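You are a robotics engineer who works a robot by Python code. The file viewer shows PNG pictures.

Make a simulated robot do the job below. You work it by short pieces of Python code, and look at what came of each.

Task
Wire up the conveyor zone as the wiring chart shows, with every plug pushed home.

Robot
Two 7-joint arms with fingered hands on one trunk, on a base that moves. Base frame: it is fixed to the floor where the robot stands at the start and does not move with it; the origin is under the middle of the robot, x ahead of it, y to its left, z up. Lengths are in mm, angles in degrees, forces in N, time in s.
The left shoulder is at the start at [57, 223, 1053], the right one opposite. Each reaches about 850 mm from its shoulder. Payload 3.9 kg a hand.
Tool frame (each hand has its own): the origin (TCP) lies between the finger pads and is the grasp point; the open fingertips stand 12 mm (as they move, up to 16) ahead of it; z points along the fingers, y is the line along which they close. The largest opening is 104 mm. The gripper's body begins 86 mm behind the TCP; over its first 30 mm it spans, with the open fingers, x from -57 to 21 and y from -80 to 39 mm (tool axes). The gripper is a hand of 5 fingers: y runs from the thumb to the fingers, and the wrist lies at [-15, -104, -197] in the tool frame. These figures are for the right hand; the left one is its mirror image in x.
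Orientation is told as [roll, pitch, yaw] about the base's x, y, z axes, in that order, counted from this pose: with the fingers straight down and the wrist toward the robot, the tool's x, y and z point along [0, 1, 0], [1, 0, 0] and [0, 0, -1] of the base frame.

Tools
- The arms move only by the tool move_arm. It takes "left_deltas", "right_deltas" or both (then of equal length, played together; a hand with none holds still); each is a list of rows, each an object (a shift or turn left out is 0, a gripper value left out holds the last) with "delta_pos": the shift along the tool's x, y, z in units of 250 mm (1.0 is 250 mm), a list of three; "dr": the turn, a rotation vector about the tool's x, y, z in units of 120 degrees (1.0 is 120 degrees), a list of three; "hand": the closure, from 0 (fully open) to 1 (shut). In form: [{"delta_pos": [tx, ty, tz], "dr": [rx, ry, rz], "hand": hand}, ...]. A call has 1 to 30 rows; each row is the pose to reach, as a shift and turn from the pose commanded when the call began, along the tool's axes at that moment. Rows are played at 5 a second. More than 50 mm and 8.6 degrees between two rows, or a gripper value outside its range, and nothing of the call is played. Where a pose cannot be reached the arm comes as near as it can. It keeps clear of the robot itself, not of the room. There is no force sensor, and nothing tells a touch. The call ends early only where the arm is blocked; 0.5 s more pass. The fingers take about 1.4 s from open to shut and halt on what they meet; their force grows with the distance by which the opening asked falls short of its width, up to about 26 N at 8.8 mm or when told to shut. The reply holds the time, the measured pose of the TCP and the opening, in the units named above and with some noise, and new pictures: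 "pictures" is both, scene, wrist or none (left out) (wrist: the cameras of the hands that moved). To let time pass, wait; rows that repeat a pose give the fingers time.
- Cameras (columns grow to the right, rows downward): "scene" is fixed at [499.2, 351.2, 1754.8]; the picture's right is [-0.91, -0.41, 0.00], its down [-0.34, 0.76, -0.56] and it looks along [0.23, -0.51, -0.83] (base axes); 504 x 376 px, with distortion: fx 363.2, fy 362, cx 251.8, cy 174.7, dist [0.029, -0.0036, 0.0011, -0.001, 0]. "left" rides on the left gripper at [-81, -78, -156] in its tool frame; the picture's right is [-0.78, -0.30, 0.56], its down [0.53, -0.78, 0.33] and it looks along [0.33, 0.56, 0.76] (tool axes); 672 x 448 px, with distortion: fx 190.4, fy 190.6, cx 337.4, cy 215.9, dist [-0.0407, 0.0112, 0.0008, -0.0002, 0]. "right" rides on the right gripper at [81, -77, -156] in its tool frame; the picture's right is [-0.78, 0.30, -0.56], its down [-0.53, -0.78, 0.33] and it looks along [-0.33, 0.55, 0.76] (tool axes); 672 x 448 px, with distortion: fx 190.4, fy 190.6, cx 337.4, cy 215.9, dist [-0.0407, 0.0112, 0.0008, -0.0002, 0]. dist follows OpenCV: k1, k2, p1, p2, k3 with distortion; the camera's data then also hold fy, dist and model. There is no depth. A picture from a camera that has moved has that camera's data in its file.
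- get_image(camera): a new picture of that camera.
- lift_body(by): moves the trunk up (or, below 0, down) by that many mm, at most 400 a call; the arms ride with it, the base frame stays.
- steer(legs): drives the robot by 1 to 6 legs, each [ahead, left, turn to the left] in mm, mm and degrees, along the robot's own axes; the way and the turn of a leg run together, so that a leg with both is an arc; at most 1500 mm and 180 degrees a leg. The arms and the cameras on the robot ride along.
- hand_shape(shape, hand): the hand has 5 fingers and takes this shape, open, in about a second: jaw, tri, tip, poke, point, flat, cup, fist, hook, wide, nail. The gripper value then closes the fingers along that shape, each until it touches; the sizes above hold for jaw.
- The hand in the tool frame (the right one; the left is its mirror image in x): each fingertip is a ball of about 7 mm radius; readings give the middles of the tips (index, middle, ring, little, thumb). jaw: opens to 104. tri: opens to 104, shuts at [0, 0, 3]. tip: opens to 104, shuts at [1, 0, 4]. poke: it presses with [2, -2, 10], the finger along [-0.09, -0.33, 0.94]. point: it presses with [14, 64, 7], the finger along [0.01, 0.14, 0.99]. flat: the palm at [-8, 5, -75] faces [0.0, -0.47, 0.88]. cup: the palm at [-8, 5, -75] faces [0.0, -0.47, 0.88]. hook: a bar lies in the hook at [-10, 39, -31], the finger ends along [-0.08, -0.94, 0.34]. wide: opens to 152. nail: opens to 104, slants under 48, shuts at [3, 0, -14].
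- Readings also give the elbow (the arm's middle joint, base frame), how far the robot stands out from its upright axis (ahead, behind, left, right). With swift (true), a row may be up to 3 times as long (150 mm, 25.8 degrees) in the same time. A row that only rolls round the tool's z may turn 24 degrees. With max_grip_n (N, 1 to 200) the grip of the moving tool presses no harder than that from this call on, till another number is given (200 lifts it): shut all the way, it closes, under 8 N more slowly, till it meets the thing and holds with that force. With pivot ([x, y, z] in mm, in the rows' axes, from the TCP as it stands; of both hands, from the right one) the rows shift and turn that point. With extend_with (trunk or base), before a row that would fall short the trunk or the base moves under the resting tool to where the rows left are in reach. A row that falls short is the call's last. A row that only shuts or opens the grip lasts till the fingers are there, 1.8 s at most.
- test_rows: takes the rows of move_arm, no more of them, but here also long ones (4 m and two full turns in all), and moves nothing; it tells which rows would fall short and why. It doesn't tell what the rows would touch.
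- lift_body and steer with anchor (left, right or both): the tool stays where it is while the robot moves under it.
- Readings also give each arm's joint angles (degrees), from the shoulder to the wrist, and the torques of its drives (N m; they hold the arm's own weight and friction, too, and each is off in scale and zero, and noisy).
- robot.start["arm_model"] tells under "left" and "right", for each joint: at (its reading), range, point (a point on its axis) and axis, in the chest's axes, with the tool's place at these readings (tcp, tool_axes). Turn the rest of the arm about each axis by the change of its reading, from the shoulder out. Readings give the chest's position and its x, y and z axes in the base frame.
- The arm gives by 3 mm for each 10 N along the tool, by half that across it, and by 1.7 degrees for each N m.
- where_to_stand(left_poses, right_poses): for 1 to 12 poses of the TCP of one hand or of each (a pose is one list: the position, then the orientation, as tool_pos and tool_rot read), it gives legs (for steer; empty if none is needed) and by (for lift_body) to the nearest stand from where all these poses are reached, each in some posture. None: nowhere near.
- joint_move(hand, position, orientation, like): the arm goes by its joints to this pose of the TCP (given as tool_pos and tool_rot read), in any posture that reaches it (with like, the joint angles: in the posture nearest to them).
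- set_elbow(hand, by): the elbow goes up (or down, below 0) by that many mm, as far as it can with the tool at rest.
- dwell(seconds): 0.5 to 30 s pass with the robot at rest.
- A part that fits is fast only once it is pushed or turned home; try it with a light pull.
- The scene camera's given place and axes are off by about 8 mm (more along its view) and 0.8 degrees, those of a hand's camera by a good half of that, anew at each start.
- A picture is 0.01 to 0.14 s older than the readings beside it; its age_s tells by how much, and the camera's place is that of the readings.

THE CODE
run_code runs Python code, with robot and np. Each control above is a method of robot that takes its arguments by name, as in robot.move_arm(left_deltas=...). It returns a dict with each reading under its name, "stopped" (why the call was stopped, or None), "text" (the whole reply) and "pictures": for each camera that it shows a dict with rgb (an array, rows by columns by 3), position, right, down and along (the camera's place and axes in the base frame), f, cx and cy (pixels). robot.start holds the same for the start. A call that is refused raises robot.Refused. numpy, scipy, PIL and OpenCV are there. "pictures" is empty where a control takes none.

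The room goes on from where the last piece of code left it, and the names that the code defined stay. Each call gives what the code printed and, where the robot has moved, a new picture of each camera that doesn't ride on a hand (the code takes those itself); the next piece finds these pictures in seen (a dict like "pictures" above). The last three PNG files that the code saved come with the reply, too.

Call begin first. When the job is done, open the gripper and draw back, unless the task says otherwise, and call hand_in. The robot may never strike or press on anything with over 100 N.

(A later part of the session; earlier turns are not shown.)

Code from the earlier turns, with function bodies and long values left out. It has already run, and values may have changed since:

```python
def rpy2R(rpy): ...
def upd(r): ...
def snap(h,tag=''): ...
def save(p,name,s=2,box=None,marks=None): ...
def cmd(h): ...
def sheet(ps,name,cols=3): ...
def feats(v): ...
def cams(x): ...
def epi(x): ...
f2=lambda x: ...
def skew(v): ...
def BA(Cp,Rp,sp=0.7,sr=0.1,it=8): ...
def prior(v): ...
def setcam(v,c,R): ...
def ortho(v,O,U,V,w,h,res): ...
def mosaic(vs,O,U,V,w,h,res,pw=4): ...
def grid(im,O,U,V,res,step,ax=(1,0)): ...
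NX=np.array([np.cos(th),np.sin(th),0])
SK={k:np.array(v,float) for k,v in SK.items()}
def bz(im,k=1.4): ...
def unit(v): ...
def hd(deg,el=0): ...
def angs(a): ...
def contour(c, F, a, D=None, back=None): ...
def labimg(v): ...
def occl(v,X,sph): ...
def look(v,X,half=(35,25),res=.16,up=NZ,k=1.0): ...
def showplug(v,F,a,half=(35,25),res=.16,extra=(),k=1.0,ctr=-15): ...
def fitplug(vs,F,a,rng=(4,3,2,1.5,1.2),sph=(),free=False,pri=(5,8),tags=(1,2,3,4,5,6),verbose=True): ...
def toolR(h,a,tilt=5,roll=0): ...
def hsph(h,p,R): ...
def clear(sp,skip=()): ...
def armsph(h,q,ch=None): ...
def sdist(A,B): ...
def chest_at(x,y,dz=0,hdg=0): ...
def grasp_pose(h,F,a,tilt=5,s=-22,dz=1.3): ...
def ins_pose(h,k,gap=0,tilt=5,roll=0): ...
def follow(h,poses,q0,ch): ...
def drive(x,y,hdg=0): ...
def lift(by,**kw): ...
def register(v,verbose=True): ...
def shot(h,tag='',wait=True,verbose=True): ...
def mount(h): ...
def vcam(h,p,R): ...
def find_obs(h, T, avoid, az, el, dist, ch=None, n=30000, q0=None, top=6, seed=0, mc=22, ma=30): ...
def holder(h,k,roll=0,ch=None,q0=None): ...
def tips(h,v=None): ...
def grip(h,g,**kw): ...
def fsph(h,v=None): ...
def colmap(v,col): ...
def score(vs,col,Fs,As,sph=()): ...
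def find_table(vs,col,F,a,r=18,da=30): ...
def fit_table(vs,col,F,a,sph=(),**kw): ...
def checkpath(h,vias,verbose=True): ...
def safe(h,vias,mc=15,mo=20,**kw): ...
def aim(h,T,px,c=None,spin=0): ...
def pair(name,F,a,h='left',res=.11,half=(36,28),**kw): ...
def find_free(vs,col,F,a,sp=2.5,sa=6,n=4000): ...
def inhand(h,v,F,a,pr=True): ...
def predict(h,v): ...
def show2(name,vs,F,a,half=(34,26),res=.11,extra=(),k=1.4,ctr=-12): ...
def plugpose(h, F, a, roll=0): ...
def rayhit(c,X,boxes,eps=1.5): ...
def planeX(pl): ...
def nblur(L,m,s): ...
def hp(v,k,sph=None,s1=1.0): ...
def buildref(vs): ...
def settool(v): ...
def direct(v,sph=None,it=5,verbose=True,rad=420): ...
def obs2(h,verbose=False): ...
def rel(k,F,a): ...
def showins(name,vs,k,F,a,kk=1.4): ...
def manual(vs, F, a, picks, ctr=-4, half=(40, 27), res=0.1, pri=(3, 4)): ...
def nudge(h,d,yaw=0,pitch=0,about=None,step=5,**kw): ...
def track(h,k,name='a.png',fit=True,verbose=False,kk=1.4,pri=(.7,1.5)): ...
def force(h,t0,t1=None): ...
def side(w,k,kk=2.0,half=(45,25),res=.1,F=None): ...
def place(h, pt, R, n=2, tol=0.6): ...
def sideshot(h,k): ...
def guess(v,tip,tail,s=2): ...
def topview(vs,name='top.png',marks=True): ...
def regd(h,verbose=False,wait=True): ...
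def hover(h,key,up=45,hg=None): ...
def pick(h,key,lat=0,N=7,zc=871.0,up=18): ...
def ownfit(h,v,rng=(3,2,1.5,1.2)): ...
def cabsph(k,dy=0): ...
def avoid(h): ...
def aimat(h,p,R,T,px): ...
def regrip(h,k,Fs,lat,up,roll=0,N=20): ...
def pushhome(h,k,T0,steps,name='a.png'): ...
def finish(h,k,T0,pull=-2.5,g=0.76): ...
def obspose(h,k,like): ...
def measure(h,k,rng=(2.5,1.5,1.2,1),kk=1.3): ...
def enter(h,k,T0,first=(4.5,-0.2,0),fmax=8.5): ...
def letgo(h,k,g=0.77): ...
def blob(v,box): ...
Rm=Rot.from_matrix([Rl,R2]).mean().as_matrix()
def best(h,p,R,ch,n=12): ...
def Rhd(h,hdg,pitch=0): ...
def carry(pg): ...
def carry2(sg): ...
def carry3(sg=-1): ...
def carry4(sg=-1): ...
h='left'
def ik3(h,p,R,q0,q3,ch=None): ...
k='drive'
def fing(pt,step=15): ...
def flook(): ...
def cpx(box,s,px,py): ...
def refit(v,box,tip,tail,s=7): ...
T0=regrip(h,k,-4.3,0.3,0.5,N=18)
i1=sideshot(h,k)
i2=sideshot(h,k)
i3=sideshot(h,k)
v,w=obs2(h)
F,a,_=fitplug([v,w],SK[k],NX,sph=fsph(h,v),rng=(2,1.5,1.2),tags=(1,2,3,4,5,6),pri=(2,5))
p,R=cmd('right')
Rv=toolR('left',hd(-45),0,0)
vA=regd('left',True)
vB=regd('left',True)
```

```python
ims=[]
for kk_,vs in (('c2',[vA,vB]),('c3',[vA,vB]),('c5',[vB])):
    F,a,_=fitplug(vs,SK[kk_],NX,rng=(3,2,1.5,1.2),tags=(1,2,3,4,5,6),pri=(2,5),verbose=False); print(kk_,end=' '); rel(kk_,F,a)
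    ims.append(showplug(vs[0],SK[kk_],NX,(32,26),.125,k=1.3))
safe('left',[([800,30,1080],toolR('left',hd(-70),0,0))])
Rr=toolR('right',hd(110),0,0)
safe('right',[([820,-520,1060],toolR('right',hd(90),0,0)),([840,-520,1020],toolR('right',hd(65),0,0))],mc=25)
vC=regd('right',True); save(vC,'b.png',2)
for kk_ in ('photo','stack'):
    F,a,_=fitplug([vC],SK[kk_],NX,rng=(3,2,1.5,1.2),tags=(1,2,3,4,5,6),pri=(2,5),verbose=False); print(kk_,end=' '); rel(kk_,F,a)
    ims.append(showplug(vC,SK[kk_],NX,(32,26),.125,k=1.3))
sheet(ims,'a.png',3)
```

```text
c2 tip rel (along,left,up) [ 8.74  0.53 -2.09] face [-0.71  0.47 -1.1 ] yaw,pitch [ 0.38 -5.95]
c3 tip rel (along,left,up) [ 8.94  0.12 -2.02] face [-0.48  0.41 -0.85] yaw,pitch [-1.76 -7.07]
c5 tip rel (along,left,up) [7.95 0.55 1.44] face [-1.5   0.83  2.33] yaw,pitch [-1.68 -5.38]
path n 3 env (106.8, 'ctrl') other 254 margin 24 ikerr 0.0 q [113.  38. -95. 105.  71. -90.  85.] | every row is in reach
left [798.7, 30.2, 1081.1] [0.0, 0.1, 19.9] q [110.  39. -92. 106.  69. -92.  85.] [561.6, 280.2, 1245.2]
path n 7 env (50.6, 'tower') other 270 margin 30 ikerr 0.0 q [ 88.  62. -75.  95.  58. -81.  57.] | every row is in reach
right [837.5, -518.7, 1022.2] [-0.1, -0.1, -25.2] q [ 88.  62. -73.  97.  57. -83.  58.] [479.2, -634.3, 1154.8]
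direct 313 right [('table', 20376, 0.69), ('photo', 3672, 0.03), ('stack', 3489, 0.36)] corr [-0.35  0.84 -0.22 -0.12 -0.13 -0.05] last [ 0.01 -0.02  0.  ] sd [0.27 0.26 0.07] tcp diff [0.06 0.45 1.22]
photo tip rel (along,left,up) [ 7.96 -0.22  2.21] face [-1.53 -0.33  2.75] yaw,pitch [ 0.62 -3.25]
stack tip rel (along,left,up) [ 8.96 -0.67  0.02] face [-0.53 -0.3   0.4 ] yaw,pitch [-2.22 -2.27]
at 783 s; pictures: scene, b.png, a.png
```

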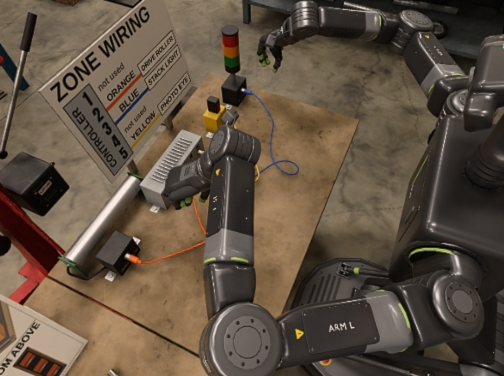

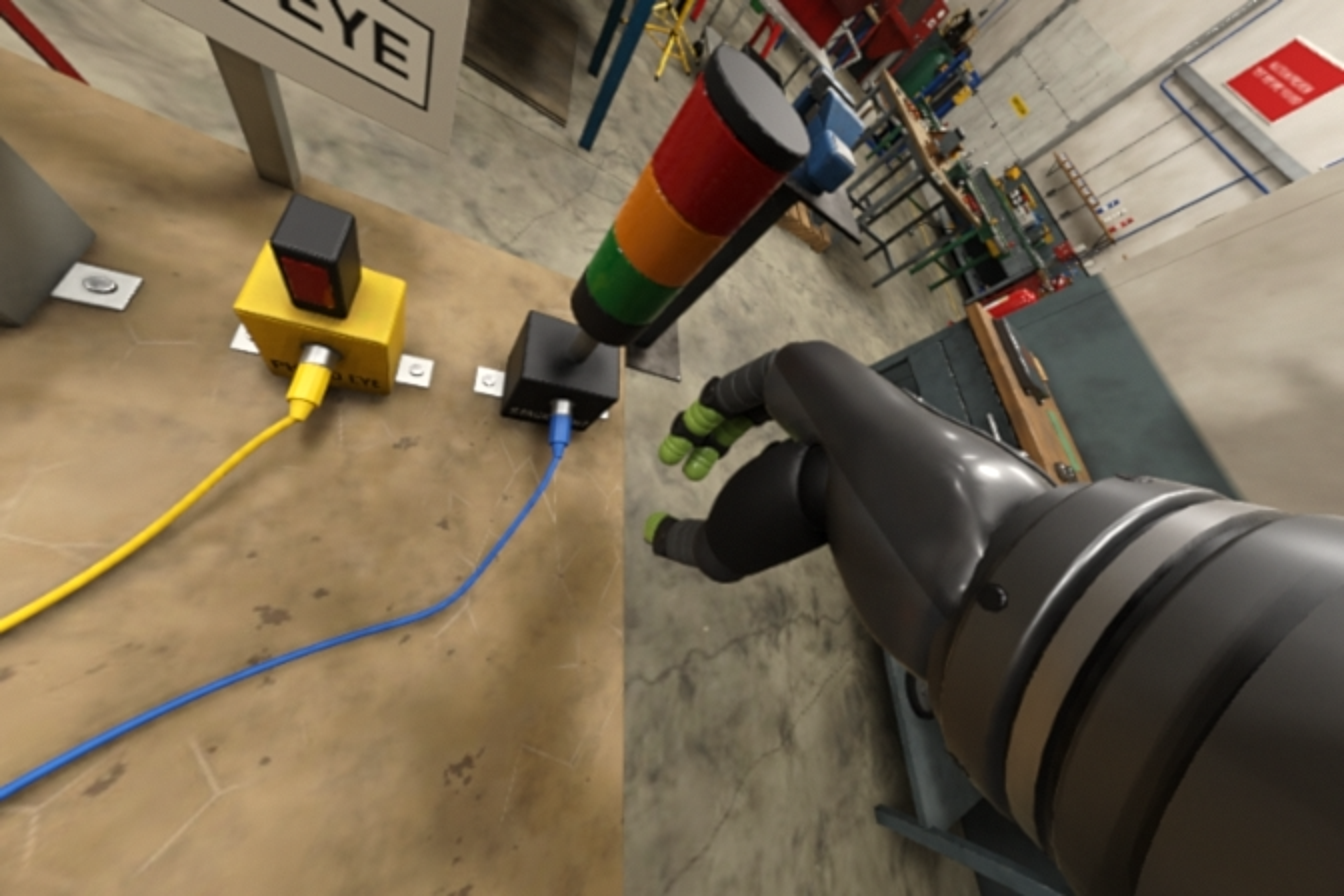

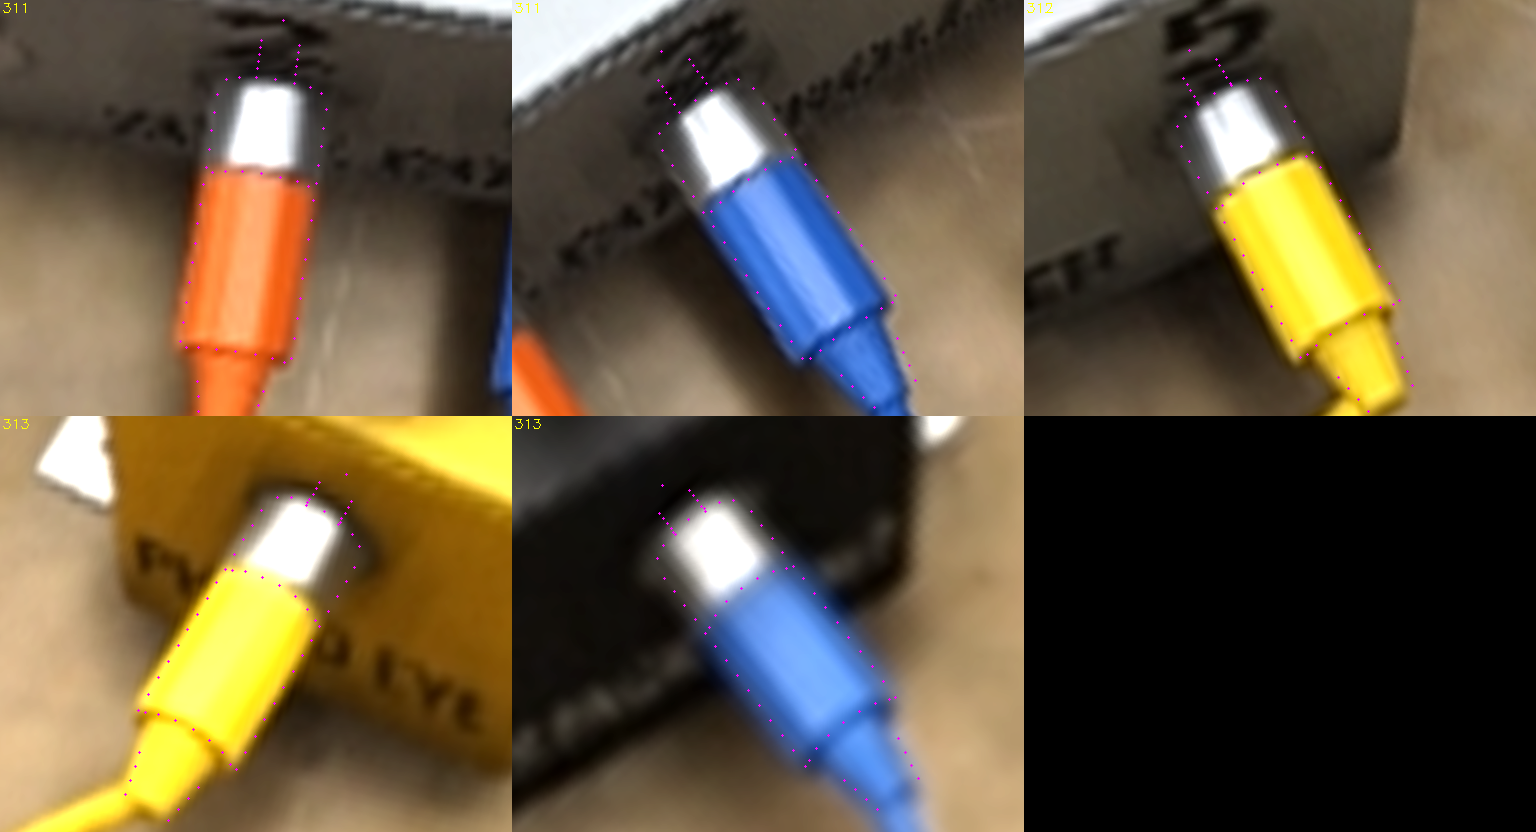

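```python
safe('right',[([760,-500,1110],rpy2R([0,-12,0]))]); safe('left',[([760,130,1120],rpy2R([0,-12,0]))])
grip('left',0.0); grip('right',0.0)
drive(-30,-136)
upd(robot.dwell(seconds=2))
sv=snap('scene'); sheet([save(robot.start['pictures']['scene'],None,2,box=(0,0,400,376)),save(sv,None,2,box=(0,0,400,376))],'a.png',2)
save(snap('left'),'b.png',2);
```

```text
path n 4 env (69.0, 'tower') other 264 margin 28 ikerr 0.0 q [ 92.  80. -66. 116.  71. -72.  38.] | every row is in reach
right [756.2, -498.5, 1114.1] [-0.3, -12.0, 0.1] q [ 91.  80. -64. 117.  71. -73.  38.] [383.6, -678.0, 1168.9]
path n 3 env (188.7, 'chart2') other 312 margin 22 ikerr 0.0 q [114.  66. -89. 122.  68. -76.  58.] | every row is in reach
left [758.8, 129.2, 1122.1] [0.2, -12.0, -0.2] q [113.  67. -87. 122.  68. -76.  58.] [443.8, 383.4, 1214.5]
width 97.3 [[-8.9, 57.4, 3.6], [7.4, 59.2, 4.1], [0.3, -58.6, 1.4]]
width 96.2 [[8.7, 57.6, 2.5], [-8.0, 57.8, 4.1], [0.4, -58.9, 1.9]]
base [-23.7, -135.4, 0.5] [448.7, 132.0, 1122.0] [449.4, -498.1, 1114.3]
at 803 s; pictures: scene, a.png, b.png
```

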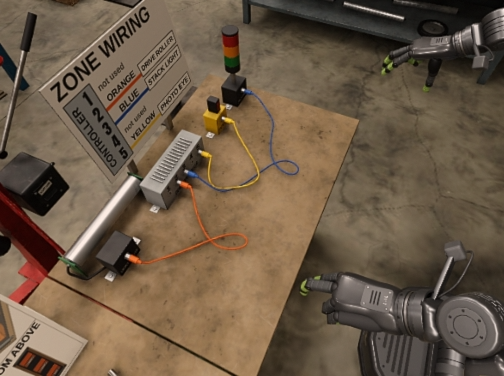

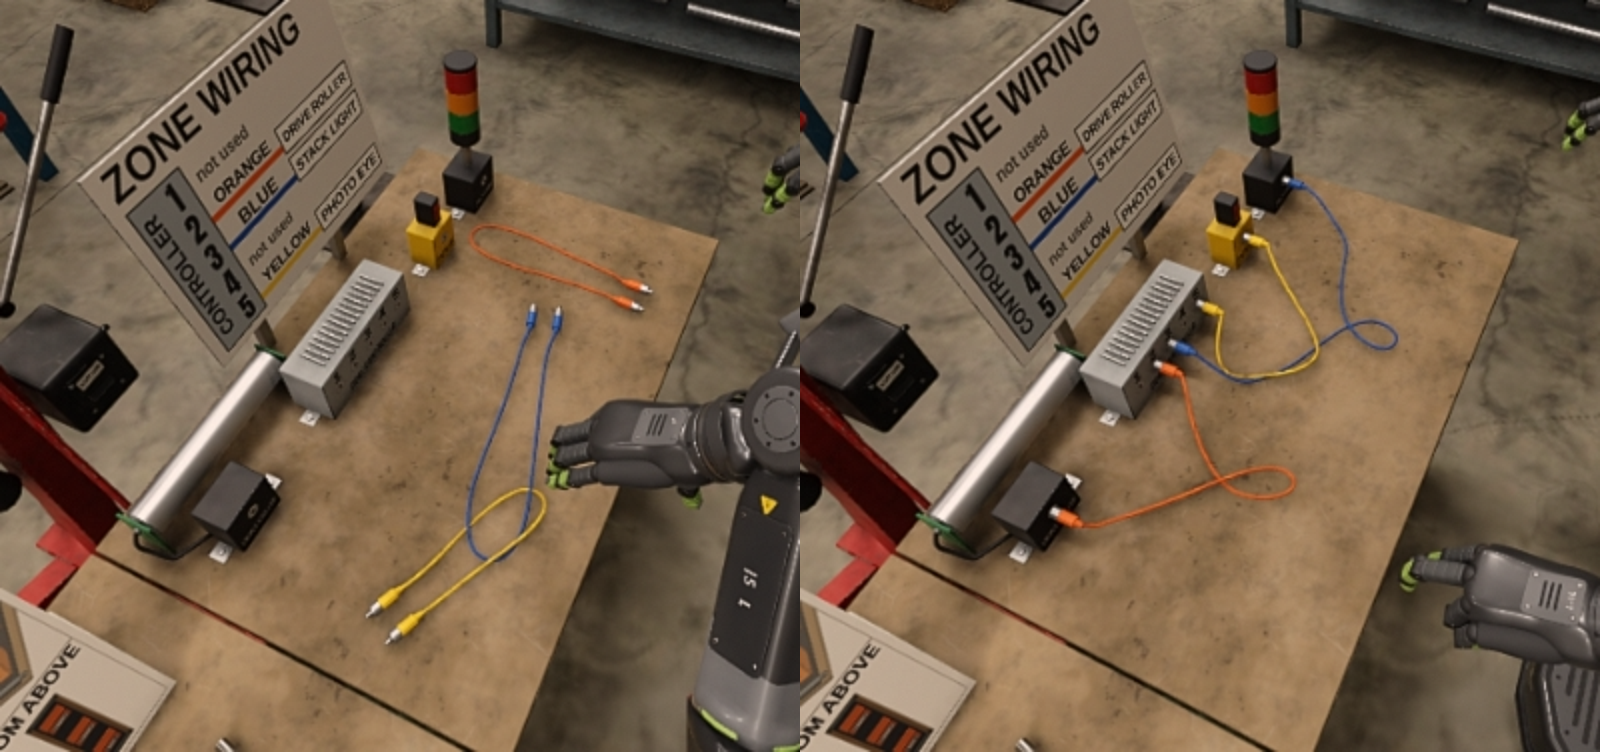

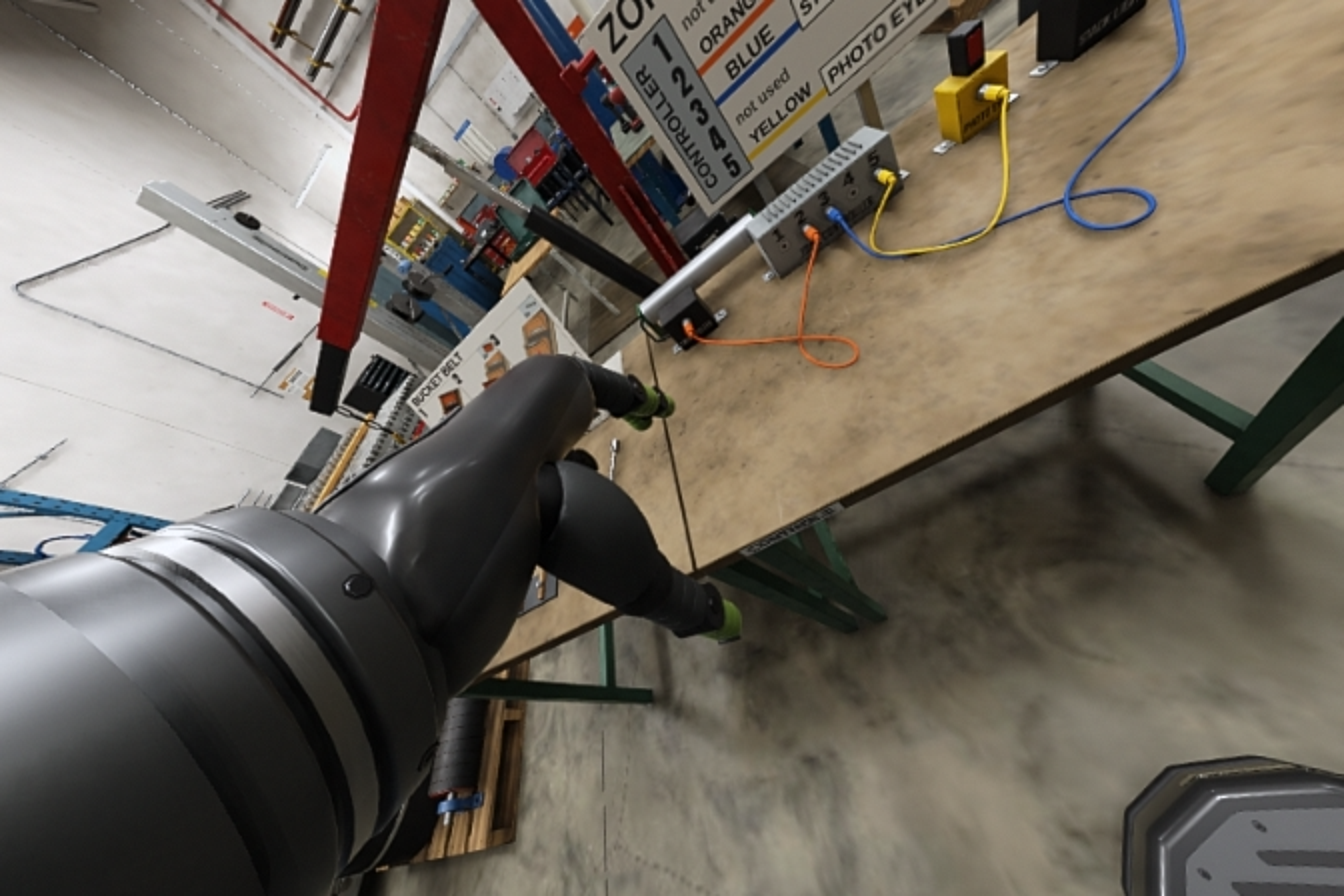

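Request:
hand_in()

```text
Handed in.
```

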